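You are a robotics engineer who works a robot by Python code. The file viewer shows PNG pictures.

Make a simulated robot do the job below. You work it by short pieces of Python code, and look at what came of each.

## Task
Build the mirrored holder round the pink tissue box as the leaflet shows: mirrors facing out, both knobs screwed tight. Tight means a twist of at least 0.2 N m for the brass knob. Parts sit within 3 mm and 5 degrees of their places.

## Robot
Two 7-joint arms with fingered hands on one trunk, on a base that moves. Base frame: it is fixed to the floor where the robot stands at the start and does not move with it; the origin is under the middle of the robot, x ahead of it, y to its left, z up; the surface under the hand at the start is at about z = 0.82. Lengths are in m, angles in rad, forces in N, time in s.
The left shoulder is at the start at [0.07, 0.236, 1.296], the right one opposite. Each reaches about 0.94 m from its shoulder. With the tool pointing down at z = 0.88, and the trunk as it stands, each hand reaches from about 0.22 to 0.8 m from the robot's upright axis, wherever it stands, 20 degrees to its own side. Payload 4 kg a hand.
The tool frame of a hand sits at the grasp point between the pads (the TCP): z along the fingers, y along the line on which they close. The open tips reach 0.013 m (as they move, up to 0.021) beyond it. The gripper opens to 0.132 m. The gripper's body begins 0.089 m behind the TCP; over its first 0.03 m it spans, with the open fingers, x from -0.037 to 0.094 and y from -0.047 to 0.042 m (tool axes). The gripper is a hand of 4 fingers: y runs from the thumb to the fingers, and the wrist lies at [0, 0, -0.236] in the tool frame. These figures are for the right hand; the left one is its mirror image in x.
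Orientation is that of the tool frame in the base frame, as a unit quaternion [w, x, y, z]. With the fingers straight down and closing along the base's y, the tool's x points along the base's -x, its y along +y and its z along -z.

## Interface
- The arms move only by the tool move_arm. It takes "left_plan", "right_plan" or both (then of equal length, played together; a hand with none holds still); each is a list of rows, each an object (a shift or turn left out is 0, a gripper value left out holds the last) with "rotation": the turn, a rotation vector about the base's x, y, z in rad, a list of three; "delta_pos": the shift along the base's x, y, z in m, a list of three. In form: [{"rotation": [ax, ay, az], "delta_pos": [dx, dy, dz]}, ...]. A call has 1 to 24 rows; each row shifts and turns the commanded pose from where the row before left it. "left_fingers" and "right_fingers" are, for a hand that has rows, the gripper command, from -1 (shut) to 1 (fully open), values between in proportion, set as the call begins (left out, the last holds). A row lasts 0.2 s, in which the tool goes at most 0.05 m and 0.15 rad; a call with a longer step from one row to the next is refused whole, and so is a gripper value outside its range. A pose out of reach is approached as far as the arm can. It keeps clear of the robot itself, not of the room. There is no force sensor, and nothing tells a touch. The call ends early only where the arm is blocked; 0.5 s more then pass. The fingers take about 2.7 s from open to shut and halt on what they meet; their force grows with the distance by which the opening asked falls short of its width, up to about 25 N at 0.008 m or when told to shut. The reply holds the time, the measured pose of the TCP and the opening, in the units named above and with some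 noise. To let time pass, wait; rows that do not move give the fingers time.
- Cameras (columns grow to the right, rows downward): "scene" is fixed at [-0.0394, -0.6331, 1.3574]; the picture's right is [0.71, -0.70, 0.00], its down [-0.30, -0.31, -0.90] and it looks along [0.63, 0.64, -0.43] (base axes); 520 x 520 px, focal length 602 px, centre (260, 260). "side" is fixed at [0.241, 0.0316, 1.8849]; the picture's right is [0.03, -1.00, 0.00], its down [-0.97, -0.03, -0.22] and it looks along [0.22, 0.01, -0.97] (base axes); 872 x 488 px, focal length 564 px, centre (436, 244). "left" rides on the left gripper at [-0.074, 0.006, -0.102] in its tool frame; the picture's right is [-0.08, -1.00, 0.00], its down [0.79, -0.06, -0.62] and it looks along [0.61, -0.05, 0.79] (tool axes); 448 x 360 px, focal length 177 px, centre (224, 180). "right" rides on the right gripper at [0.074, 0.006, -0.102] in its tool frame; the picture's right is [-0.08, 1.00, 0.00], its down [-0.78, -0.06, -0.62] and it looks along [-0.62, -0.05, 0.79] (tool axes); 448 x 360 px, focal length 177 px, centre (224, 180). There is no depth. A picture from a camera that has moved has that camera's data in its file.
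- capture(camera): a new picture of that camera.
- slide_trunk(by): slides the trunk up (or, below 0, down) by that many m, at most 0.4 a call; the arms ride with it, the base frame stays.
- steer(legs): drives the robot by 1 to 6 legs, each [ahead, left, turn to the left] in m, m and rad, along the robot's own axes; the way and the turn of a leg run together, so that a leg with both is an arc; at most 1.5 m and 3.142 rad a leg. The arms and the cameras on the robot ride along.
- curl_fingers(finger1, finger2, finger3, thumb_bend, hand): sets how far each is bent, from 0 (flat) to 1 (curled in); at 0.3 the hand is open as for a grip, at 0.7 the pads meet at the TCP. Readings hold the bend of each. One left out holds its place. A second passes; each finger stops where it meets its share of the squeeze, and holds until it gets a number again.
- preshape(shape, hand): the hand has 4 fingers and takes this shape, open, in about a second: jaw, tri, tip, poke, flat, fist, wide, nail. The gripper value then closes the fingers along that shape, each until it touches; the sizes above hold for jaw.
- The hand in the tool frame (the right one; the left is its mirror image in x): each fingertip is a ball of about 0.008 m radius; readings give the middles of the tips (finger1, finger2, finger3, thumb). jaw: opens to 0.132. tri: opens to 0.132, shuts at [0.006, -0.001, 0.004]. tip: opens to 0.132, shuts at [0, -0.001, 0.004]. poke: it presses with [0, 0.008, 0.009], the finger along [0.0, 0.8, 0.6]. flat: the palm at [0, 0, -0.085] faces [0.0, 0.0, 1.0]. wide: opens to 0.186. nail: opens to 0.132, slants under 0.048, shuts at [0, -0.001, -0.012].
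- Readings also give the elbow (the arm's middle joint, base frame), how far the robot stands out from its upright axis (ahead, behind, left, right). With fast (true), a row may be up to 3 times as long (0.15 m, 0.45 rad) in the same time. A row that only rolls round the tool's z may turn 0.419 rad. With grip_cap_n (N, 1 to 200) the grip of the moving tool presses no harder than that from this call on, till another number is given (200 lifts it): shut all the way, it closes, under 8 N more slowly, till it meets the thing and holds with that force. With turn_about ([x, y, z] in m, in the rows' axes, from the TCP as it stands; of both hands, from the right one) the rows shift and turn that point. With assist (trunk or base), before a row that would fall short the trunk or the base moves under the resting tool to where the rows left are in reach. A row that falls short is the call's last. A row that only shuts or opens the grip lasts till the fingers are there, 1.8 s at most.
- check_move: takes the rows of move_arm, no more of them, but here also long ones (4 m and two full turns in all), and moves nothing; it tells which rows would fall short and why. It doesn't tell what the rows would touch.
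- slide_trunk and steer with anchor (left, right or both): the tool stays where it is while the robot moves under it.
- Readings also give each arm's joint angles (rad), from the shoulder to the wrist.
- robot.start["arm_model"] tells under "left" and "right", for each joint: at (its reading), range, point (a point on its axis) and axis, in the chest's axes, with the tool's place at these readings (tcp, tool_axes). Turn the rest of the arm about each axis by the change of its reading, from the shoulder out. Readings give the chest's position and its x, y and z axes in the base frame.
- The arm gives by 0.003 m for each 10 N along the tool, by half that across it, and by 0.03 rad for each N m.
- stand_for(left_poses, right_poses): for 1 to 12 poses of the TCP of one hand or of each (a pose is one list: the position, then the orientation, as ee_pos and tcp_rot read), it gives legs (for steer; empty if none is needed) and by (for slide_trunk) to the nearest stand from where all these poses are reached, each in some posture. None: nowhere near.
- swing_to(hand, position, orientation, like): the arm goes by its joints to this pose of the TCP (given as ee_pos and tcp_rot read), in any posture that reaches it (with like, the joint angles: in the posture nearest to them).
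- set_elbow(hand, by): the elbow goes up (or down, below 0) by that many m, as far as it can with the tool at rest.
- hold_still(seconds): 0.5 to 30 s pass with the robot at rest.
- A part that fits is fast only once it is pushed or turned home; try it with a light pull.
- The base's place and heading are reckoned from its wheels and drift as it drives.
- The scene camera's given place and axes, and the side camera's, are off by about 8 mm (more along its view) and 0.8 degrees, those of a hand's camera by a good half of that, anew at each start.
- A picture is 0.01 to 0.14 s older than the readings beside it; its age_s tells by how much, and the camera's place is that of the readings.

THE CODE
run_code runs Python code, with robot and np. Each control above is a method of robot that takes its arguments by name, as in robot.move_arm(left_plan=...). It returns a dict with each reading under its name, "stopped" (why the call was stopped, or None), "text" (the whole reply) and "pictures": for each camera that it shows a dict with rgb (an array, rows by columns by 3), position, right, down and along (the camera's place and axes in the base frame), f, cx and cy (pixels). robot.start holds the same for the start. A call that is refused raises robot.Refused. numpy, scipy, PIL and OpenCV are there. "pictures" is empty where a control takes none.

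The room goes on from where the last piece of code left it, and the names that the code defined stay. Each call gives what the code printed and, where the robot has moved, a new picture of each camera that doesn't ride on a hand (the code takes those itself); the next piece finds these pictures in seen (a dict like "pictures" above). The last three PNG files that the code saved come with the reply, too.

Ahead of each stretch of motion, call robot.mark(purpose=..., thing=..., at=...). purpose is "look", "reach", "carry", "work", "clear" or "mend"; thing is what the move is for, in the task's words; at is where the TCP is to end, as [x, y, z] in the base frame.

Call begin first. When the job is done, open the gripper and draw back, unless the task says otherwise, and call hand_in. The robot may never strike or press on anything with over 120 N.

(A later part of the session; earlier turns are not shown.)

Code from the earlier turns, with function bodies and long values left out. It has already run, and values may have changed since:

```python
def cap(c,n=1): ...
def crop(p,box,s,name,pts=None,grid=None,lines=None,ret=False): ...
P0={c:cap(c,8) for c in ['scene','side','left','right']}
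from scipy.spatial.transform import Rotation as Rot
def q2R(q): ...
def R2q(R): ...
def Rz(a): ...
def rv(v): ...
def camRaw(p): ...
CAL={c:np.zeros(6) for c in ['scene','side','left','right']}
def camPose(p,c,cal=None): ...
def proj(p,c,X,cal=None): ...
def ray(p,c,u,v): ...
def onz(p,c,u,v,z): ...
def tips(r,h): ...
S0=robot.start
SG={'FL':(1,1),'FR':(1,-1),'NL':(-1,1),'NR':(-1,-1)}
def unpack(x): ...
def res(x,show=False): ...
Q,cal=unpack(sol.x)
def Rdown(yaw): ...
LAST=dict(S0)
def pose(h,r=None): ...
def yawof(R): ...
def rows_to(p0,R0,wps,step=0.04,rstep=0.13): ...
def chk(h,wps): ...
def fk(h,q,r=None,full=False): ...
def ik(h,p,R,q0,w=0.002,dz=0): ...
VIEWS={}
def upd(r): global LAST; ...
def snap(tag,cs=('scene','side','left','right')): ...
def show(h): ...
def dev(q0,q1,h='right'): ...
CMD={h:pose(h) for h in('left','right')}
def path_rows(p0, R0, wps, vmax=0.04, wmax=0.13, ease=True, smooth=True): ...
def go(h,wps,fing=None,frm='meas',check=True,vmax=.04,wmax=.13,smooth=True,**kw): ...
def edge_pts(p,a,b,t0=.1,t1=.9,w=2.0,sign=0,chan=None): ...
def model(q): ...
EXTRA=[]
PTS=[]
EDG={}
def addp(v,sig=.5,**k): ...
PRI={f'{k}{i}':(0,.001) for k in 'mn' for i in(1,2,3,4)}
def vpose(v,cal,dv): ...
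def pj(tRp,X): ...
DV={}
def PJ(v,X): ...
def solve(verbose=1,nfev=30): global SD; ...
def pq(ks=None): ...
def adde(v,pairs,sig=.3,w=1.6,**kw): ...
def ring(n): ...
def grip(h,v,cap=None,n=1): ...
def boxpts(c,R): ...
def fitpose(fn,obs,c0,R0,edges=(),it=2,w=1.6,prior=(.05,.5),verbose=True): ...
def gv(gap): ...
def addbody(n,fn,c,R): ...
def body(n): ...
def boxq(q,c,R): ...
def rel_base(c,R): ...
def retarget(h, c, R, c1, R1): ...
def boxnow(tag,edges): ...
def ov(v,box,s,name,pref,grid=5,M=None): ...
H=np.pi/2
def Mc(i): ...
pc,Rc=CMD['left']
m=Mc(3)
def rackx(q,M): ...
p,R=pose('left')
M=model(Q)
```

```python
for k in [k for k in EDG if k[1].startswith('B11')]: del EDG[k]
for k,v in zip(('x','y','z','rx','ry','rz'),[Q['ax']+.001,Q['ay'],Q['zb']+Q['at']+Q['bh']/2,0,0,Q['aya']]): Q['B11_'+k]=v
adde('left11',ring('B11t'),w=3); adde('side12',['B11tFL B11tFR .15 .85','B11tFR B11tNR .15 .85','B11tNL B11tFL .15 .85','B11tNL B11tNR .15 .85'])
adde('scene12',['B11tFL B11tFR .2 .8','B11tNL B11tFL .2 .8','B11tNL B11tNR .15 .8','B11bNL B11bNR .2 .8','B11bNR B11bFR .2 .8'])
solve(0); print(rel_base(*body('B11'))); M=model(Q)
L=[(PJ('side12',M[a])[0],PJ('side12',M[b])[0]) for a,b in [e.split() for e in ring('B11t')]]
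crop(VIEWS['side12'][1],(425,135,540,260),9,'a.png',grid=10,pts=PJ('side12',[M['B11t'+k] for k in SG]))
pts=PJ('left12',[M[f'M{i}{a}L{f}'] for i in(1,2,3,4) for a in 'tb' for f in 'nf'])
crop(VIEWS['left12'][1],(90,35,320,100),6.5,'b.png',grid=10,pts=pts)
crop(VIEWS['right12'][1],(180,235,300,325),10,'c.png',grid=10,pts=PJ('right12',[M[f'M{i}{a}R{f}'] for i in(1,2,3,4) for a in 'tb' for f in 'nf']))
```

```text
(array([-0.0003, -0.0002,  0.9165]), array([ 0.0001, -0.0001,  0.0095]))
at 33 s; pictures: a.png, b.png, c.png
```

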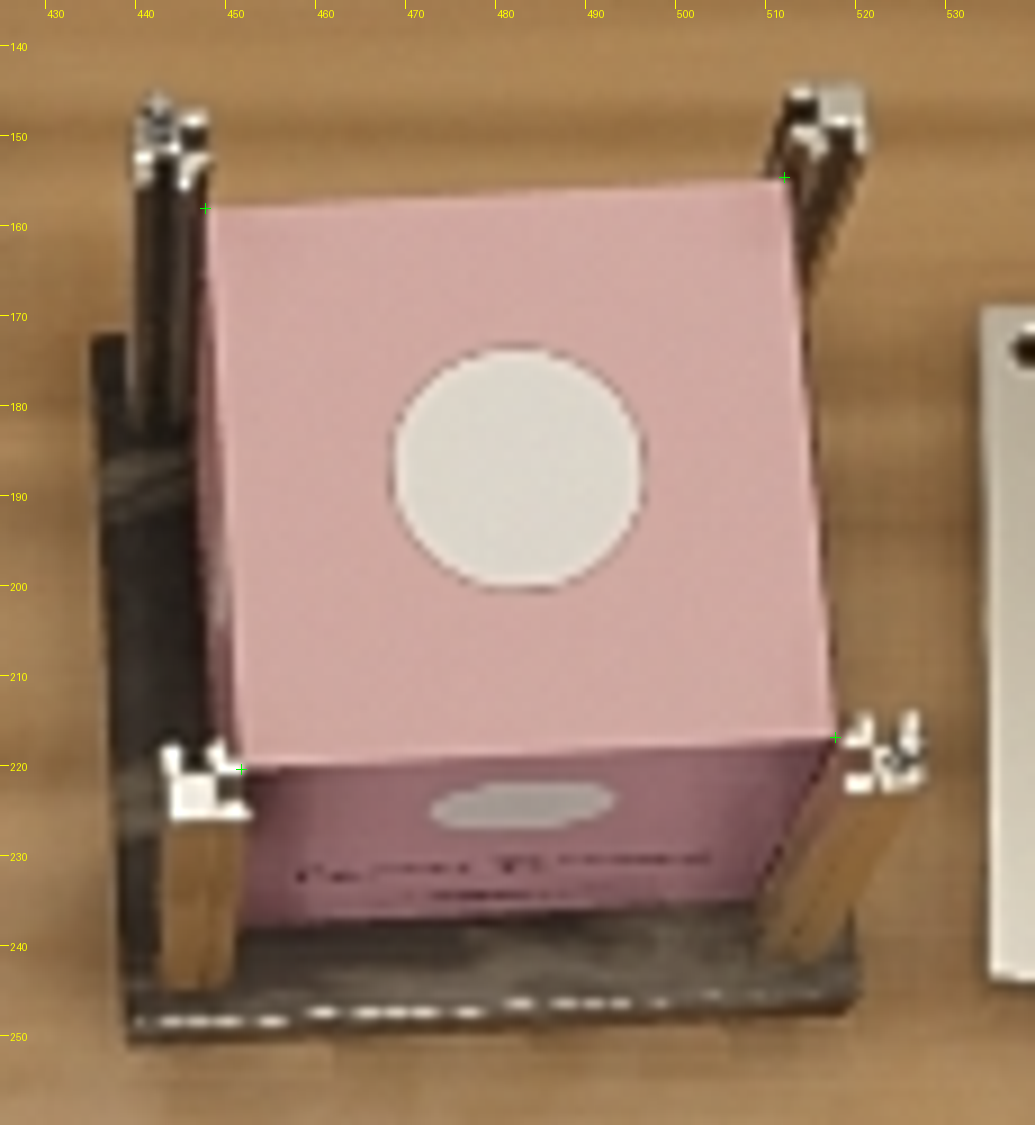

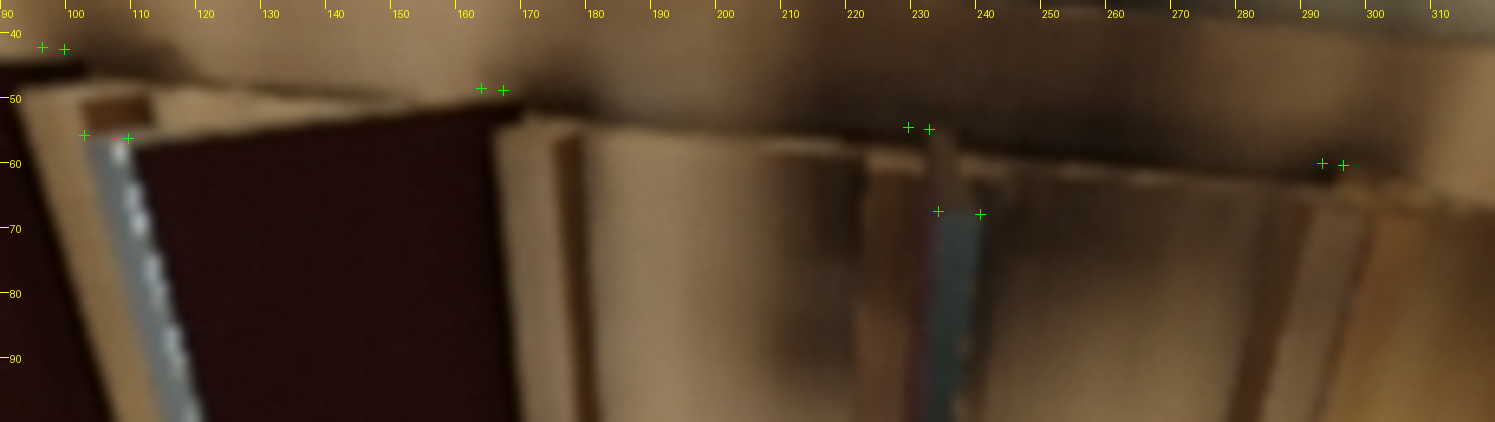

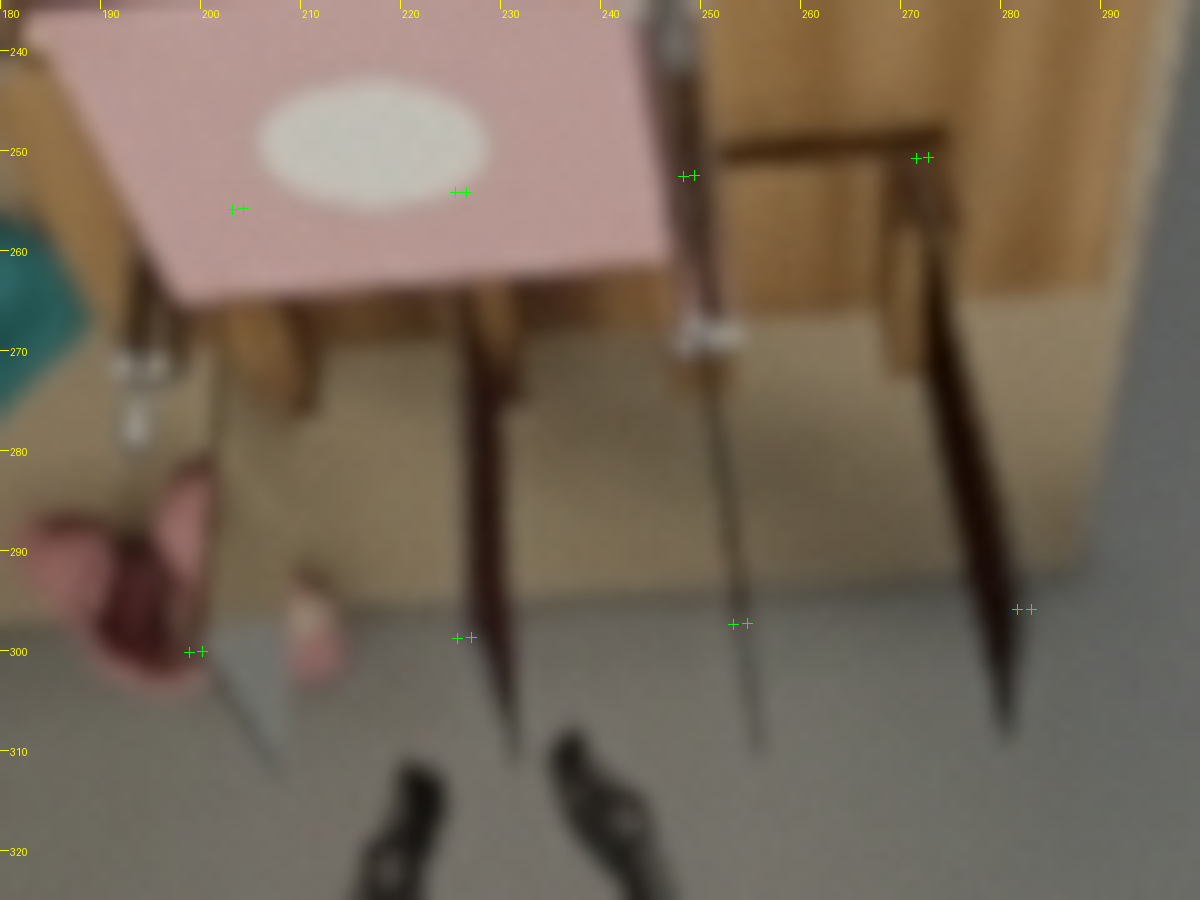

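```python
Q.update(mle=.028)
def rackx(q,M):
    R=Rz(q['mya'])@rv([0,-q['mle'],0])
    for i in range(1,5):
        for n in 'LR':
            for s,f in((-1,'n'),(1,'f')):
                M[f'M{i}t{n}{f}']=M[f'M{i}{n}']+R@[s*q['mt']/2,0,0]; M[f'M{i}b{n}{f}']=M[f'M{i}t{n}{f}']-R@[0,0,q['mh']]
            M[f'M{i}b{n}']=M[f'M{i}{n}']-R@[0,0,q['mh']]
EXTRA[[f.__name__ for f in EXTRA].index('rackx')]=rackx
addp('left12',.6,M2bLf=(171,50.3),M1bLf=(103.5,44.3))
addp('side0',.6,M1bR=(345.5,286),M2bR=(345.5,244),M3bR=(345.3,204))
solve(0); pq('zb ax ay aya at pz bh mx my mya md mw mz mh mt mle m1 m2 m3 m4'); print(CAL['left'])
def tocmd(h,p1,R1,k=1.):
    # command that lands the measured pose on (p1,R1), given the present offset
    p,R=pose(h); pc,Rc=CMD[h]
    return np.array(p1)+k*(pc-p),rv(k*Rot.from_matrix(Rc@R.T).as_rotvec())@R1
def mgrasp(i,depth=.0085):
    R=Rdown(H+Q['mya']); return Mc(i)+R@[0,.001,0]+[0,0,-depth+.0047],R
g,R=mgrasp(3); print(g)
r=go('left',[tocmd('left',g,R)],frm='cmd',vmax=.015,fing=gv(.02))
print(pose('left')[0]-g)
snap('13',['left'])
r=grip('left',-1,15)
snap('14')
crop(VIEWS['left13'][1],(120,30,340,260),4,'a.png',grid=10)
crop(VIEWS['left14'][1],(120,30,340,260),4,'b.png',grid=10)
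```

```text
zb=0.8338(0.6)  ax=0.5590(0.3)  ay=-0.0318(0.3)  aya=0.0742(1.5)  at=0.0180(0.4)  pz=0.1585(0.4)  bh=0.1253(0.3)  mx=0.3956(1.0)  my=0.2720(0.7)  mya=0.0583(2.4)  md=0.0799(0.5)  mw=0.1193(0.4)  mz=0.1513(0.6)  mh=0.1378(0.9)  mt=0.0041(0.2)  mle=0.0268(3.4)  m1=0.0000(0.9)  m2=-0.0000(0.6)  m3=-0.0000(0.6)  m4=0.0000(0.8)
[-0.0014  0.0023 -0.0005 -0.0005 -0.003   0.003 ]
[0.5542 0.2813 0.9814]
3 rows; err mm [-3.4291  1.2246  0.6404] mrad [ 4.2872 -1.2841 -3.4308]
left [0.5523 0.2811 0.9814] yaw 1.6288 z [ 0.0056  0.003  -1.    ] gap 0.0208 q [1.967, 0.724, -2.18, 1.703, -1.194, 0.239, -0.578] t 34.0 stopped None
[-0.0019 -0.0002  0.    ]
left [0.5526 0.2809 0.9811] yaw 1.6288 z [ 0.0056  0.003  -1.    ] gap 0.0 q [1.967, 0.724, -2.18, 1.702, -1.192, 0.239, -0.578] t 35.3 stopped None
[0.7, 0.7, 0.7, 0.7] [[-0.0232, 0.0087, 0.0049], [-0.0003, 0.0073, 0.005], [0.023, 0.0079, 0.0049], [-0.0004, -0.0101, 0.0044]]
at 35 s; pictures: scene, side, a.png, b.png
```

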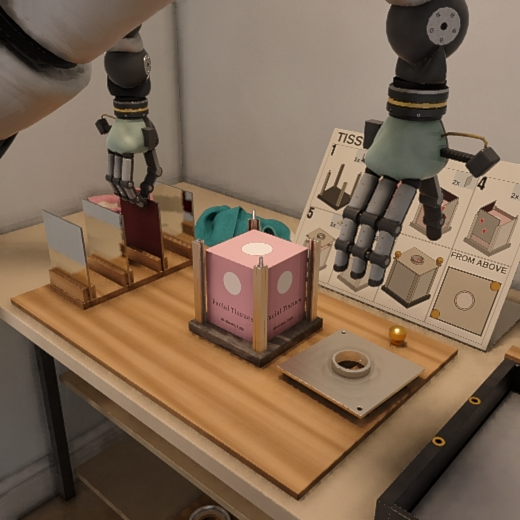

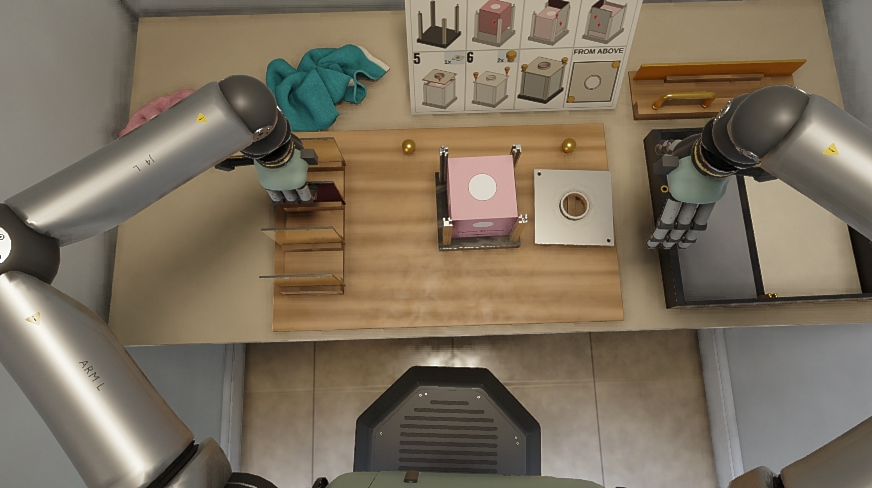

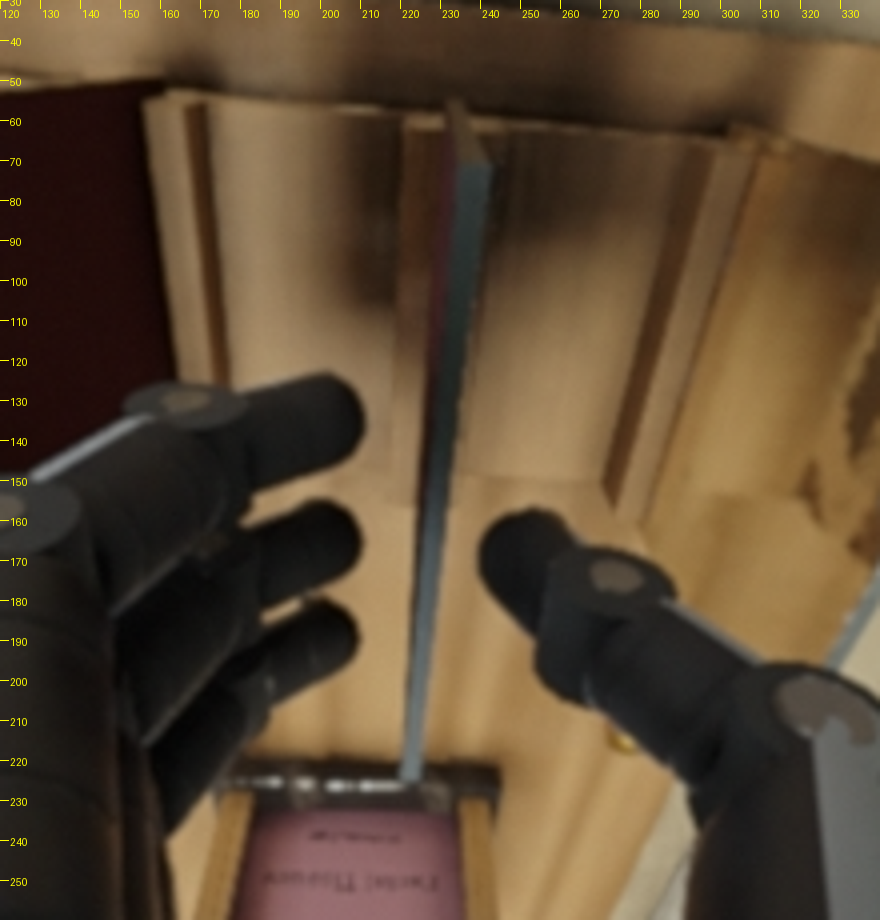

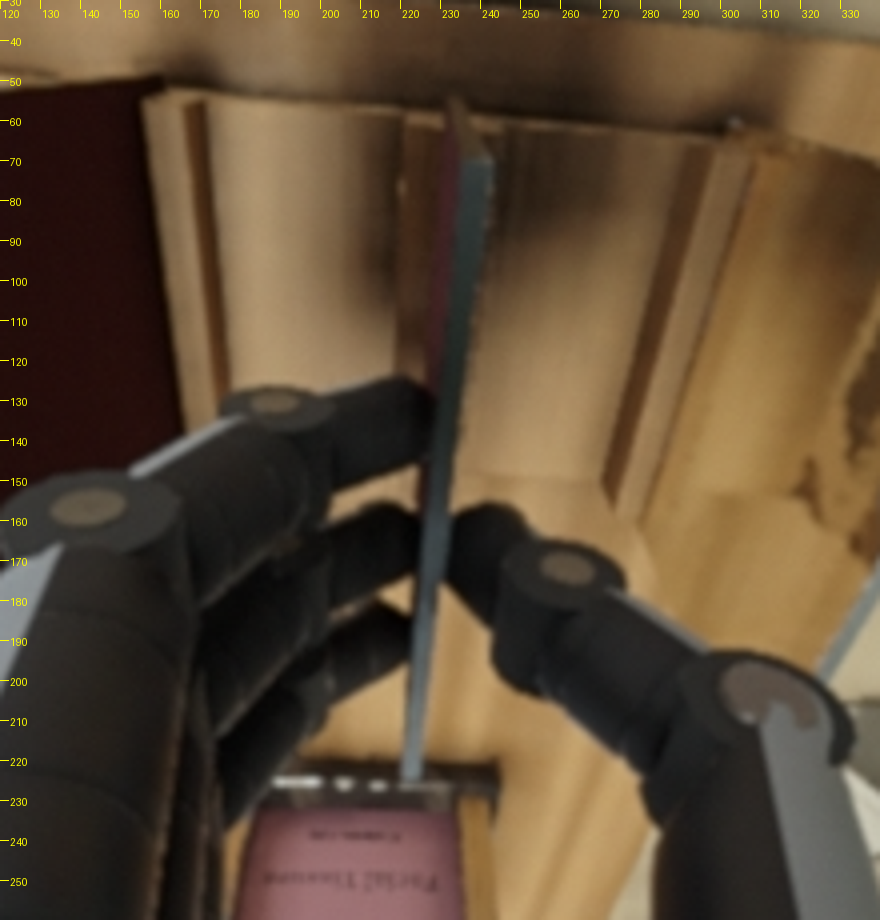

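```python
FAR=np.array([Q['ax'],Q['ay'],0])+Rz(Q['aya'])@[(Q['s0']+Q['s1'])/2,0,0]
robot.mark(purpose='carry',thing='mirror for the far side',at=[FAR[0],FAR[1],.99])
pc,Rc=CMD['left']
r=go('left',[(pc+[-.0005,0,.02],Rc),(pc+[-.001,0,.05],Rc)],frm='cmd',vmax=.014)
snap('15'); print(LAST['left_fingertips'],LAST['left_bend'])
crop(VIEWS['left15'][1],(120,30,340,260),4,'a.png',grid=10)
crop(VIEWS['scene15'][1],(80,110,200,290),6,'b.png',grid=10)
```

```text
5 rows; err mm [-0.5291  1.1246  1.0404] mrad [ 2.9185 -2.7379 -4.8871]
left [0.5542 0.281  1.0318] yaw 1.6274 z [ 0.007   0.0016 -1.    ] gap 0.0005 q [2.054, 0.731, -2.143, 1.714, -1.283, 0.307, -0.586] t 36.7 stopped None
[[-0.0232, 0.0087, 0.0049], [-0.0003, 0.0073, 0.005], [0.0236, 0.0071, 0.0054], [-0.0002, -0.0095, 0.003]] [0.7, 0.7, 0.7, 0.7]
at 37 s; pictures: scene, side, a.png, b.png
```

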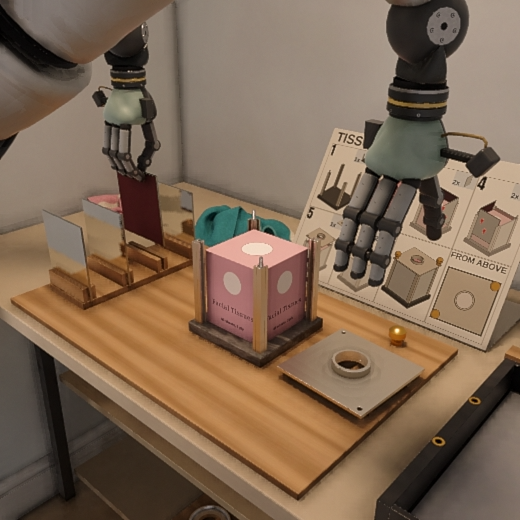

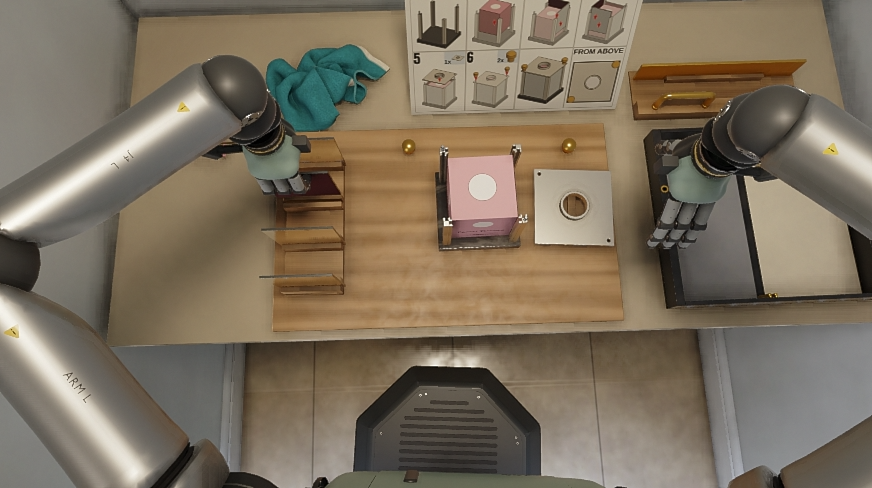

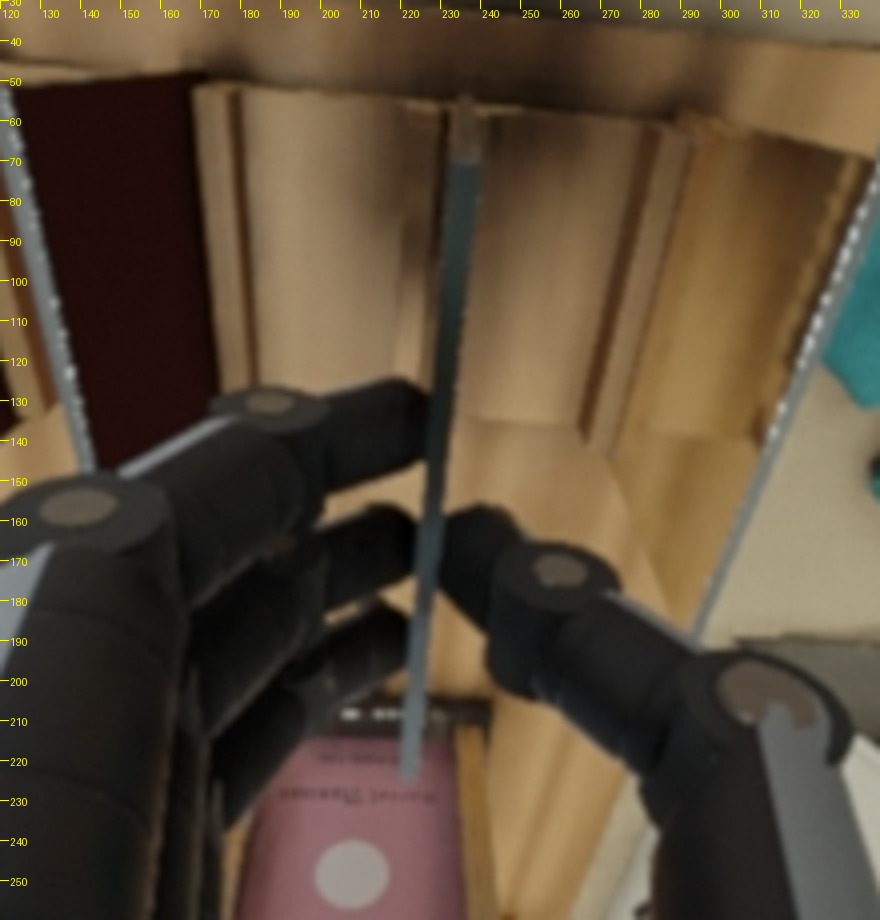

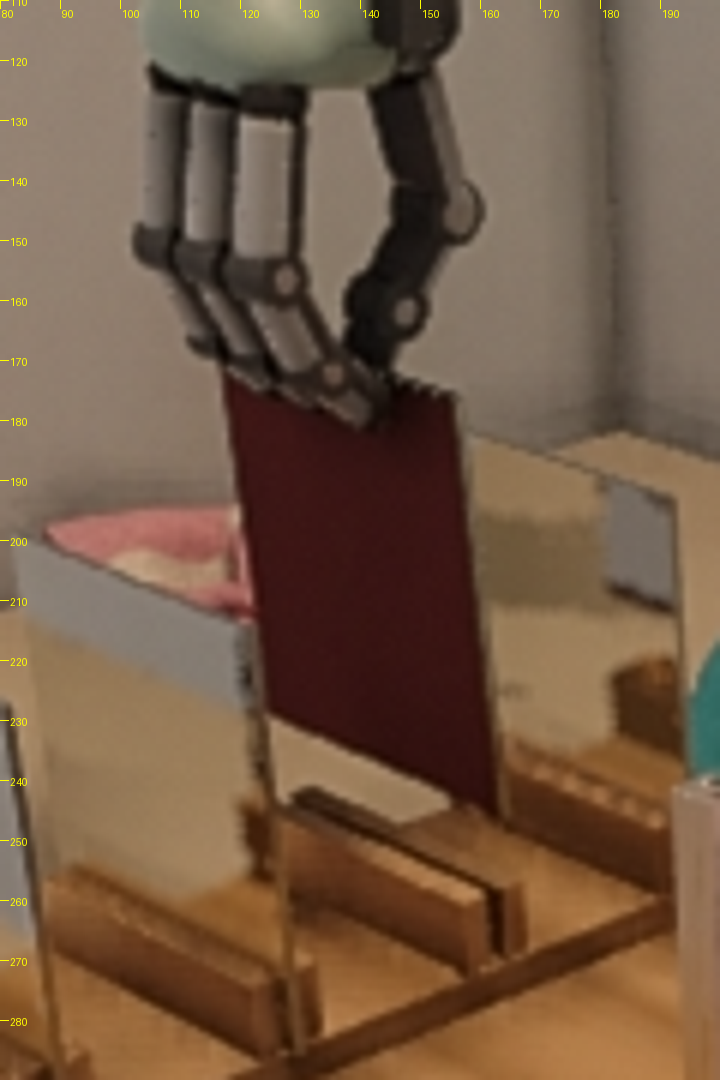

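```python
def mirq(q,c,R):
    M={}
    for a,z in(('t',-1),('b',1)):
        for b,x in(('C',-1),('D',1)):
            for f,y in(('F',1),('T',-1),('',0)): M[a+b+f]=c+R@np.array([x*q['mw']/2,y*q['mt']/2,z*q['mh']/2])
    return M
mirpts=lambda c,R: mirq(Q,c,R)
def inhand(c,R,h='left',r=None):
    p,Rt=pose(h,r); return Rt.T@(c-p),Rt.T@R
def fromhand(ih,h='left'):
    p,Rt=pose(h); return p+Rt@ih[0],Rt@ih[1]
def prih(ih): print('in hand: top mid',1e3*(ih[0]-ih[1][:,2]*Q['mh']/2),'rot',Rot.from_matrix(ih[1]).as_rotvec())
IH=(np.array([0,-.004,.065]),rv([.04,0,0]))
c,R=fitpose(mirpts,{'left15':dict(tCF=(232,70.3),tCT=(240.3,70.8),tDF=(219.8,224.5),tDT=(224.2,224.7),bC=(236.4,53.3)),'scene15':dict(tCF=(117,171.3),bCF=(124.5,229),bDF=(163,246),tDF=(155.3,176))},*fromhand(IH),
  edges={'scene15':['bCF bDF .1 .7','tCF bCF .1 .7'],'left15':['tCF tDF .05 .25','tCT tDT .05 .45','tCF tDF .75 .95','tCT tDT .6 .95']})
IH=inhand(c,R); prih(IH)
SL=(Q['s0']+Q['s1'])/2
def slot(side,zb,tilt=0.):
    # mirror pose over a side's slots with its lower edge at zb; side=(outward angle in base's frame, hand yaw offset)
    out,hy=side; A=Q['aya']; R=Rdown(A+hy)@rv([0,tilt,0]); b=np.array([Q['ax'],Q['ay'],zb])+Rz(A+out)@[(Q['s0']+Q['s1'])/2,0,0]
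    return b-R[:,2]*Q['mh']/2,R
def handfor(c,R,ih): Rt=R@ih[1].T; return c-Rt@ih[0],Rt
SIDE=(0,H); PZ=Q['zb']+Q['pz']
p1,R1=handfor(*slot(SIDE,PZ+.022),IH); print(p1)
Rm=rv(.5*Rot.from_matrix(R1@CMD['left'][1].T).as_rotvec())@CMD['left'][1]
r=go('left',[([.562,.25,1.12],Rm),([.60,.13,1.165],R1),(p1+[0,.02,.012],R1),(p1+[.002,-.001,-.001],R1)],frm='cmd',vmax=.03)
snap('16'); print(LAST['left_fingertips'])
crop(VIEWS['left16'][1],(170,20,300,240),6,'a.png',grid=10)
crop(VIEWS['scene16'][1],(225,100,345,280),7,'b.png',grid=10)
crop(VIEWS['right16'][1],(140,210,260,350),8,'c.png',grid=10)
```

```text
left15 {'tCF': [-0.2, -0.1], 'tCT': [-0.1, 0.1], 'tDF': [-0.3, 0.0], 'tDT': [-0.2, 0.3], 'bC': [0.5, 0.2]}
scene15 {'tCF': [-2.0, -8.4], 'bCF': [0.3, 0.2], 'bDF': [0.7, 0.5], 'tDF': [0.4, 0.9]}
   scene15 bCF bDF [ 0.  -0.1]
   scene15 tCF bCF [-0.3 -0.3 -0.2 -0.4]
   left15 tCF tDF [-0.1  0.  -0.7]
   left15 tCT tDT [0.  0.  0.1 0.2 0.3 0.3]
   left15 tCF tDF [ 0.1  0.2 -0. ]
   left15 tCT tDT [-0.2  0.5  0.3 -1.  -0.4]
sd [0.2755 0.2335 0.3592 3.0777 3.7381 1.6039]
in hand: top mid [-0.9372  0.1733 -3.3296] rot [ 0.0596 -0.006  -0.0086]
[ 0.6229 -0.028   1.1488]
15 rows; err mm [-3.3839  1.1982  1.2649] mrad [ 2.6225 -2.7318 -2.0286]
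left [ 0.6215 -0.0278  1.1491] yaw 1.6344 z [-0.0563 -0.0075 -0.9984] gap 0.0004 q [2.14, -0.262, -2.37, 0.855, -1.239, 1.07, -0.459] t 40.9 stopped None
[[-0.0232, 0.0087, 0.0049], [-0.0003, 0.0073, 0.005], [0.0236, 0.0071, 0.0054], [-0.0002, -0.0095, 0.003]]
at 41 s; pictures: scene, side, a.png, b.png, c.png
```

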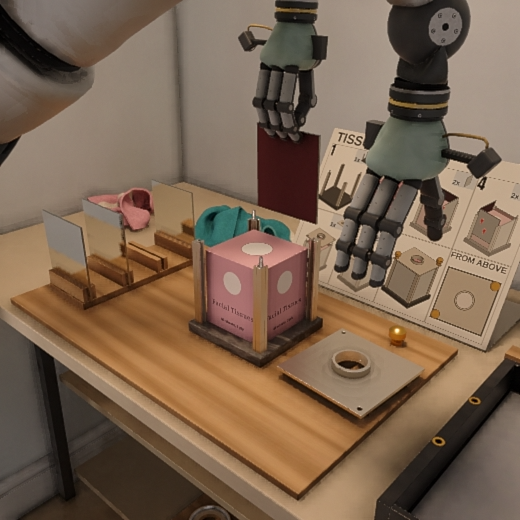

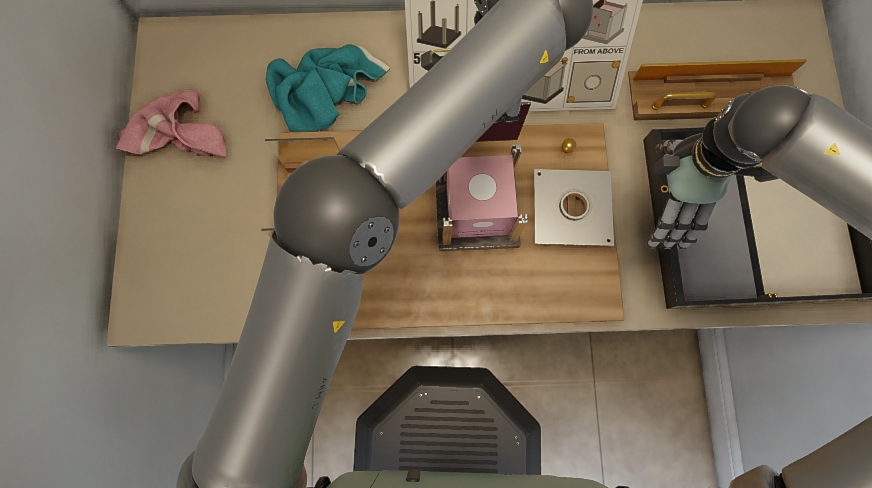

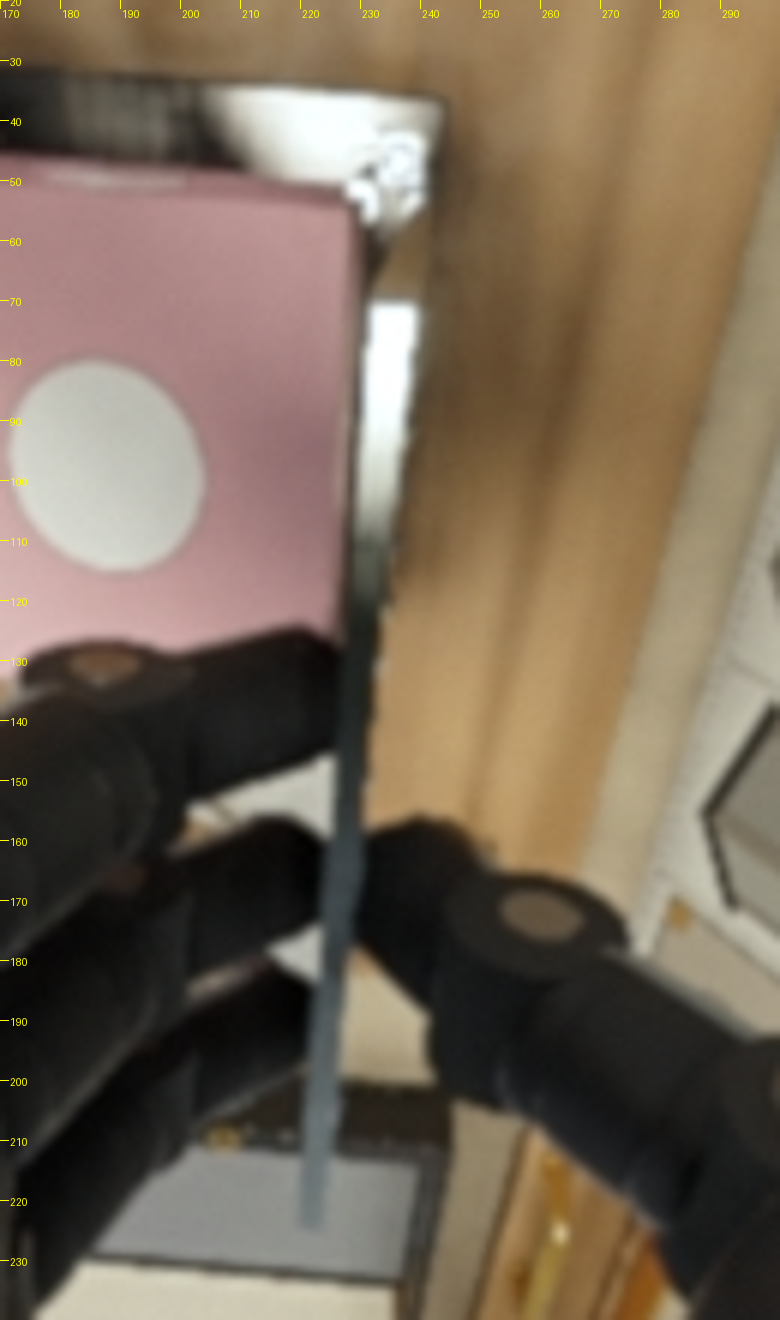

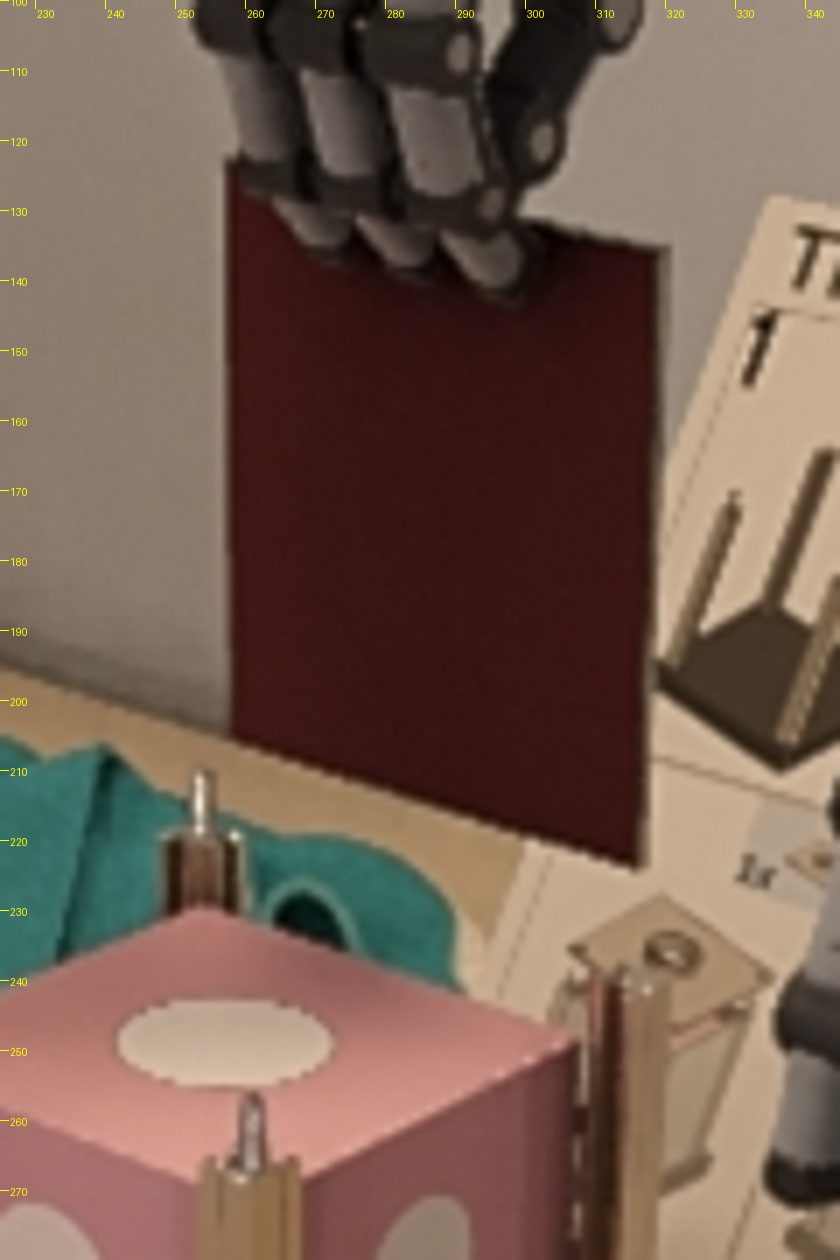

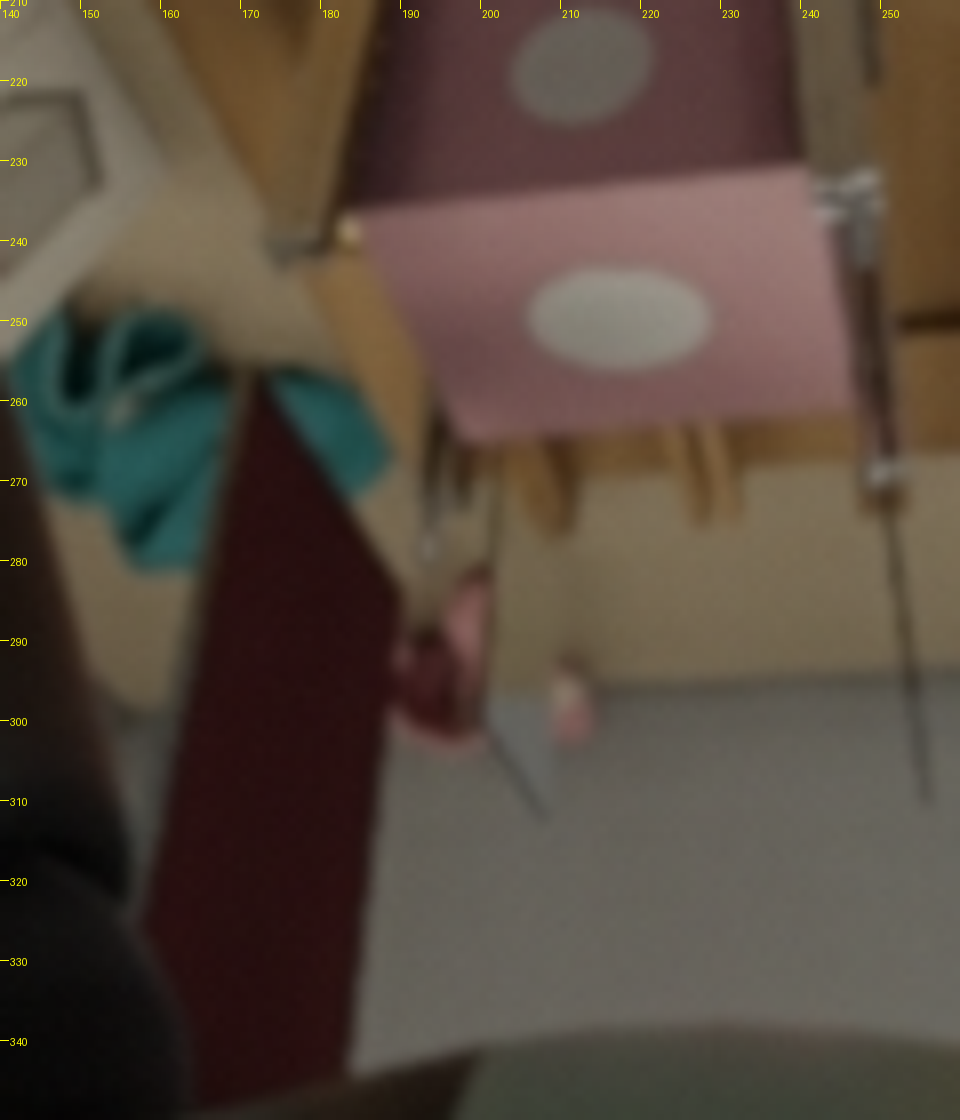

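```python
M=model(Q)
crop(VIEWS['left16'][1],(215,30,255,80),22,'a.png',grid=5)
crop(VIEWS['left11'][1],(25,10,115,80),12,'b.png',grid=5)
crop(VIEWS['left11'][1],(365,50,445,112),13,'c.png',grid=5)
for v in('left16','left11'):
  print(v)
  for k in M:
    if (k[0]=='p' or k[:2] in('st','at') or k[:4]=='B11t') and (k[-2:]=='FL' or (v=='left11' and k[-2:]=='FR')): print(k,PJ(v,M[k])[0].round(1),end='; ')
print()
print({k:PJ('left16',X)[0].round(1).tolist() for k,X in mirpts(*fromhand(IH)).items()})
```

```text
left16
atFL [244.2  37.2]; stFL [236.6  47.6]; pc1c1FL [241.   42.6]; pc1lFL [239.6  57.6]; ps1lFL [237.2  57.4]; ps0lFL [232.7  57.1]; pi0lFL [230.4  56.9]; pli0FL [227.9  53.3]; pls0FL [228.1  50.4]; pls1FL [228.4  44.7]; plc1FL [228.6  41.6]; pi0i0FL [230.6  53.5]; ps0c0FL [233.1  51.6]; ps1c0FL [237.7  51.9]; pc0s0FL [232.6  50.8]; pc0s1FL [233.  45.]; B11tFL [228.1  55. ]; left11
atFL [156.9  18.9]; atFR [316.2  39. ]; stFL [42.  38.4]; stFR [444.9  85.8]; pc1c1FL [56.9 19.6]; pc1c1FR [428.8  65.3]; pc1lFL [99.  24.8]; pc1lFR [393.4  61. ]; ps1lFL [101.7  35.1]; ps1lFR [388.4  69.6]; ps0lFL [106.5  53.3]; ps0lFR [379.5  84.9]; pi0lFL [108.8  62. ]; pi0lFR [375.2  92.3]; pli0FL [103.   70.8]; pli0FR [377.6 101.4]; pls0FL [95.8 70. ]; pls0FR [383.8 102. ]; pls1FL [81.9 68.5]; pls1FR [395.6 103.4]; plc1FL [74.6 67.6]; plc1FR [401.8 104. ]; pi0i0FL [100.2  61. ]; pi0i0FR [382.6  93.2]; ps0c0FL [92.  51.6]; ps0c0FR [391.9  86.3]; ps1c0FL [86.4 33.3]; ps1c0FR [401.4  71.2]; pc0s0FL [90.8 53.7]; pc0s0FR [392.4  88.4]; pc0s1FL [76.2 52. ]; pc0s1FR [404.7  89.9]; B11tFL [123.7  67.2]; B11tFR [355.3  90.8]; 
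{'tCF': [226.8, 67.7], 'tCT': [235.1, 68.4], 'tC': [230.9, 68.0], 'tDF': [217.1, 223.4], 'tDT': [221.6, 223.8], 'tD': [219.3, 223.6], 'bCF': [232.7, 52.8], 'bCT': [236.4, 53.1], 'bC': [234.5, 52.9], 'bDF': [225.3, 149.7], 'bDT': [227.9, 149.9], 'bD': [226.6, 149.8]}
at 41 s; pictures: a.png, b.png, c.png
```

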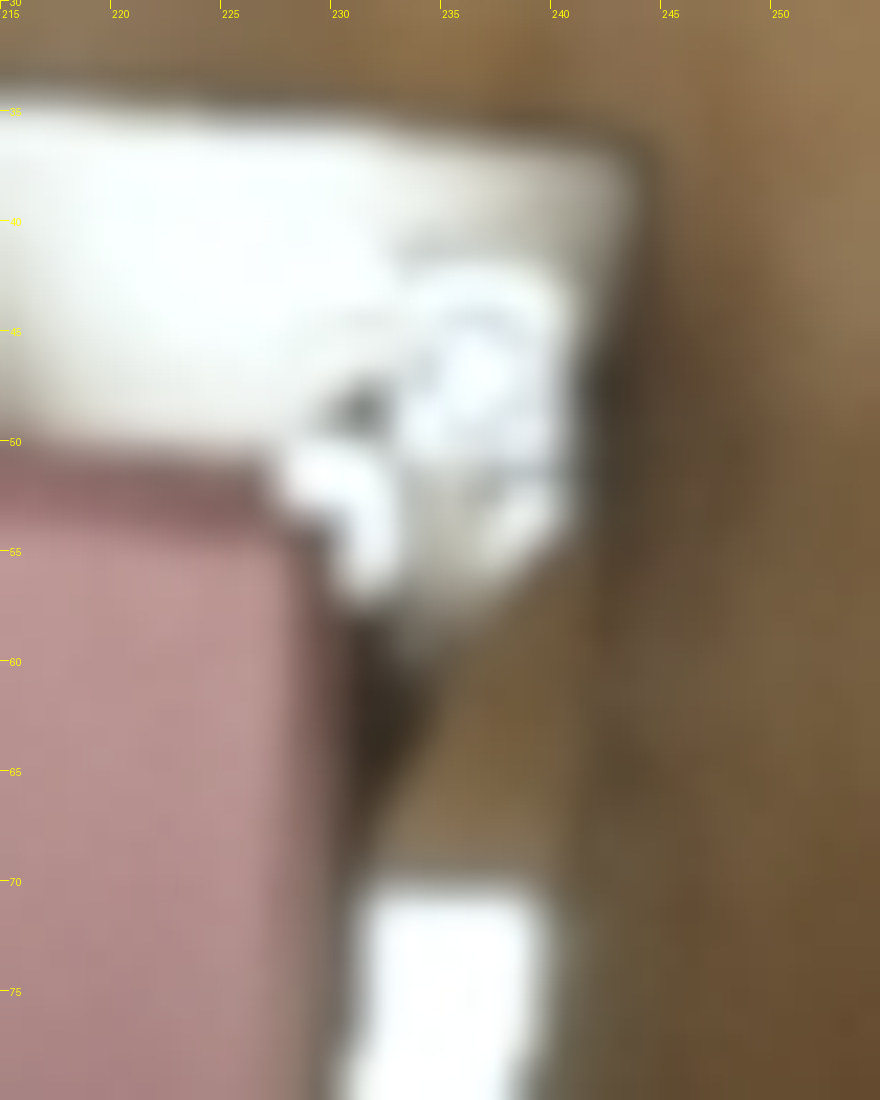

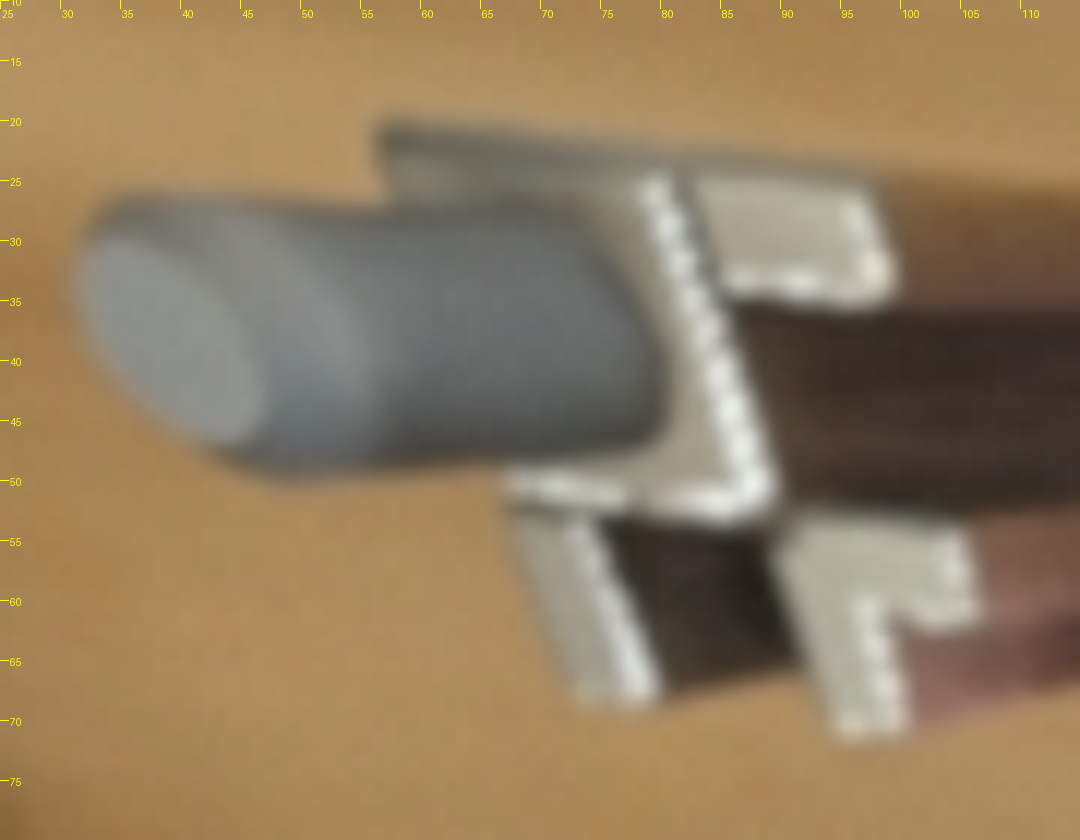

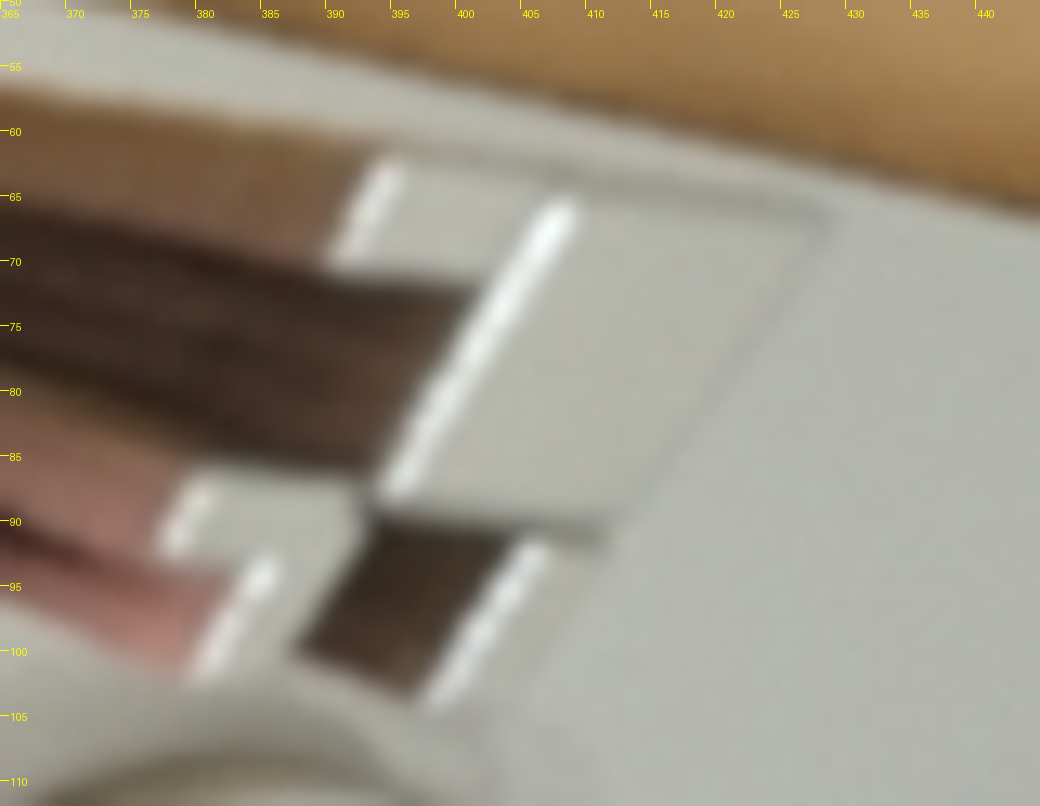

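```python
for v,(c,p,r) in VIEWS.items():
    if c=='left':
        t,R=camRaw(p); pp,Rt=pose('left',r); print(v,1e3*Rt.T@(t-pp),1e3*Rot.from_matrix((Rt.T@R)@(pose('left',S0)[1].T@camRaw(P0['left'])[1]).T).as_rotvec(),p['age_s'])
p=cap('left'); print(p['position'],VIEWS['left16'][1]['position'],seen.keys())
crop(p,(215,30,255,80),22,'a.png',grid=5)
```

```text
left0 [ -72.5927    5.5    -103.7454] [0. 0. 0.] 0.134
left1 [ -72.6929    5.5    -103.6456] [-0.1708  1.0369  0.0699] 0.123
left2 [ -74.1355    6.4474 -101.7325] [-1.206  -0.0215 -1.1887] 0.133
left3 [ -72.8277    5.5157 -102.456 ] [-2.7885 -0.309   0.1724] 0.13
left4 [ -73.0186    5.7185 -101.9749] [-0.8068  0.202  -0.5773] 0.127
left5 [ -74.2604    5.3491 -101.7317] [ 1.8836  2.047  -1.0675] 0.109
left6 [ -74.2918    5.5704 -101.6315] [ 3.2394  2.0696 -1.235 ] 0.107
left7 [ -72.2322    6.0408 -102.4527] [ 0.9271 -1.1065 -0.6402] 0.106
left8 [ -75.6657    5.7969 -102.2322] [ 0.7299  1.5022 -1.0737] 0.12
left9 [ -73.5768    6.3711 -101.9371] [ 0.284   1.4586 -2.206 ] 0.118
left10 [ -73.7921    3.6256 -102.6879] [-1.5359 -1.6185  1.7463] 0.116
left11 [ -74.261     4.4382 -102.3327] [-0.2205  0.191  -1.4296] 0.114
left12 [ -72.8766    5.5267 -103.3658] [ 0.1403  0.2454 -0.4441] 0.109
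left13 [ -73.0608    4.0006 -102.1303] [-0.3279  0.1429  0.194 ] 0.124
left14 [ -73.1606    3.9948 -102.13  ] [-0.6011  0.3959 -0.1627] 0.123
left15 [ -73.1238    6.0607 -101.757 ] [ 0.2447  1.2414 -1.251 ] 0.105
left16 [ -72.01      3.6166 -102.8385] [ 0.819  -2.4603  0.6405] 0.117
[0.6191 0.0446 1.2517] [0.6191 0.0446 1.2517] dict_keys(['scene', 'side'])
at 41 s; pictures: a.png
```

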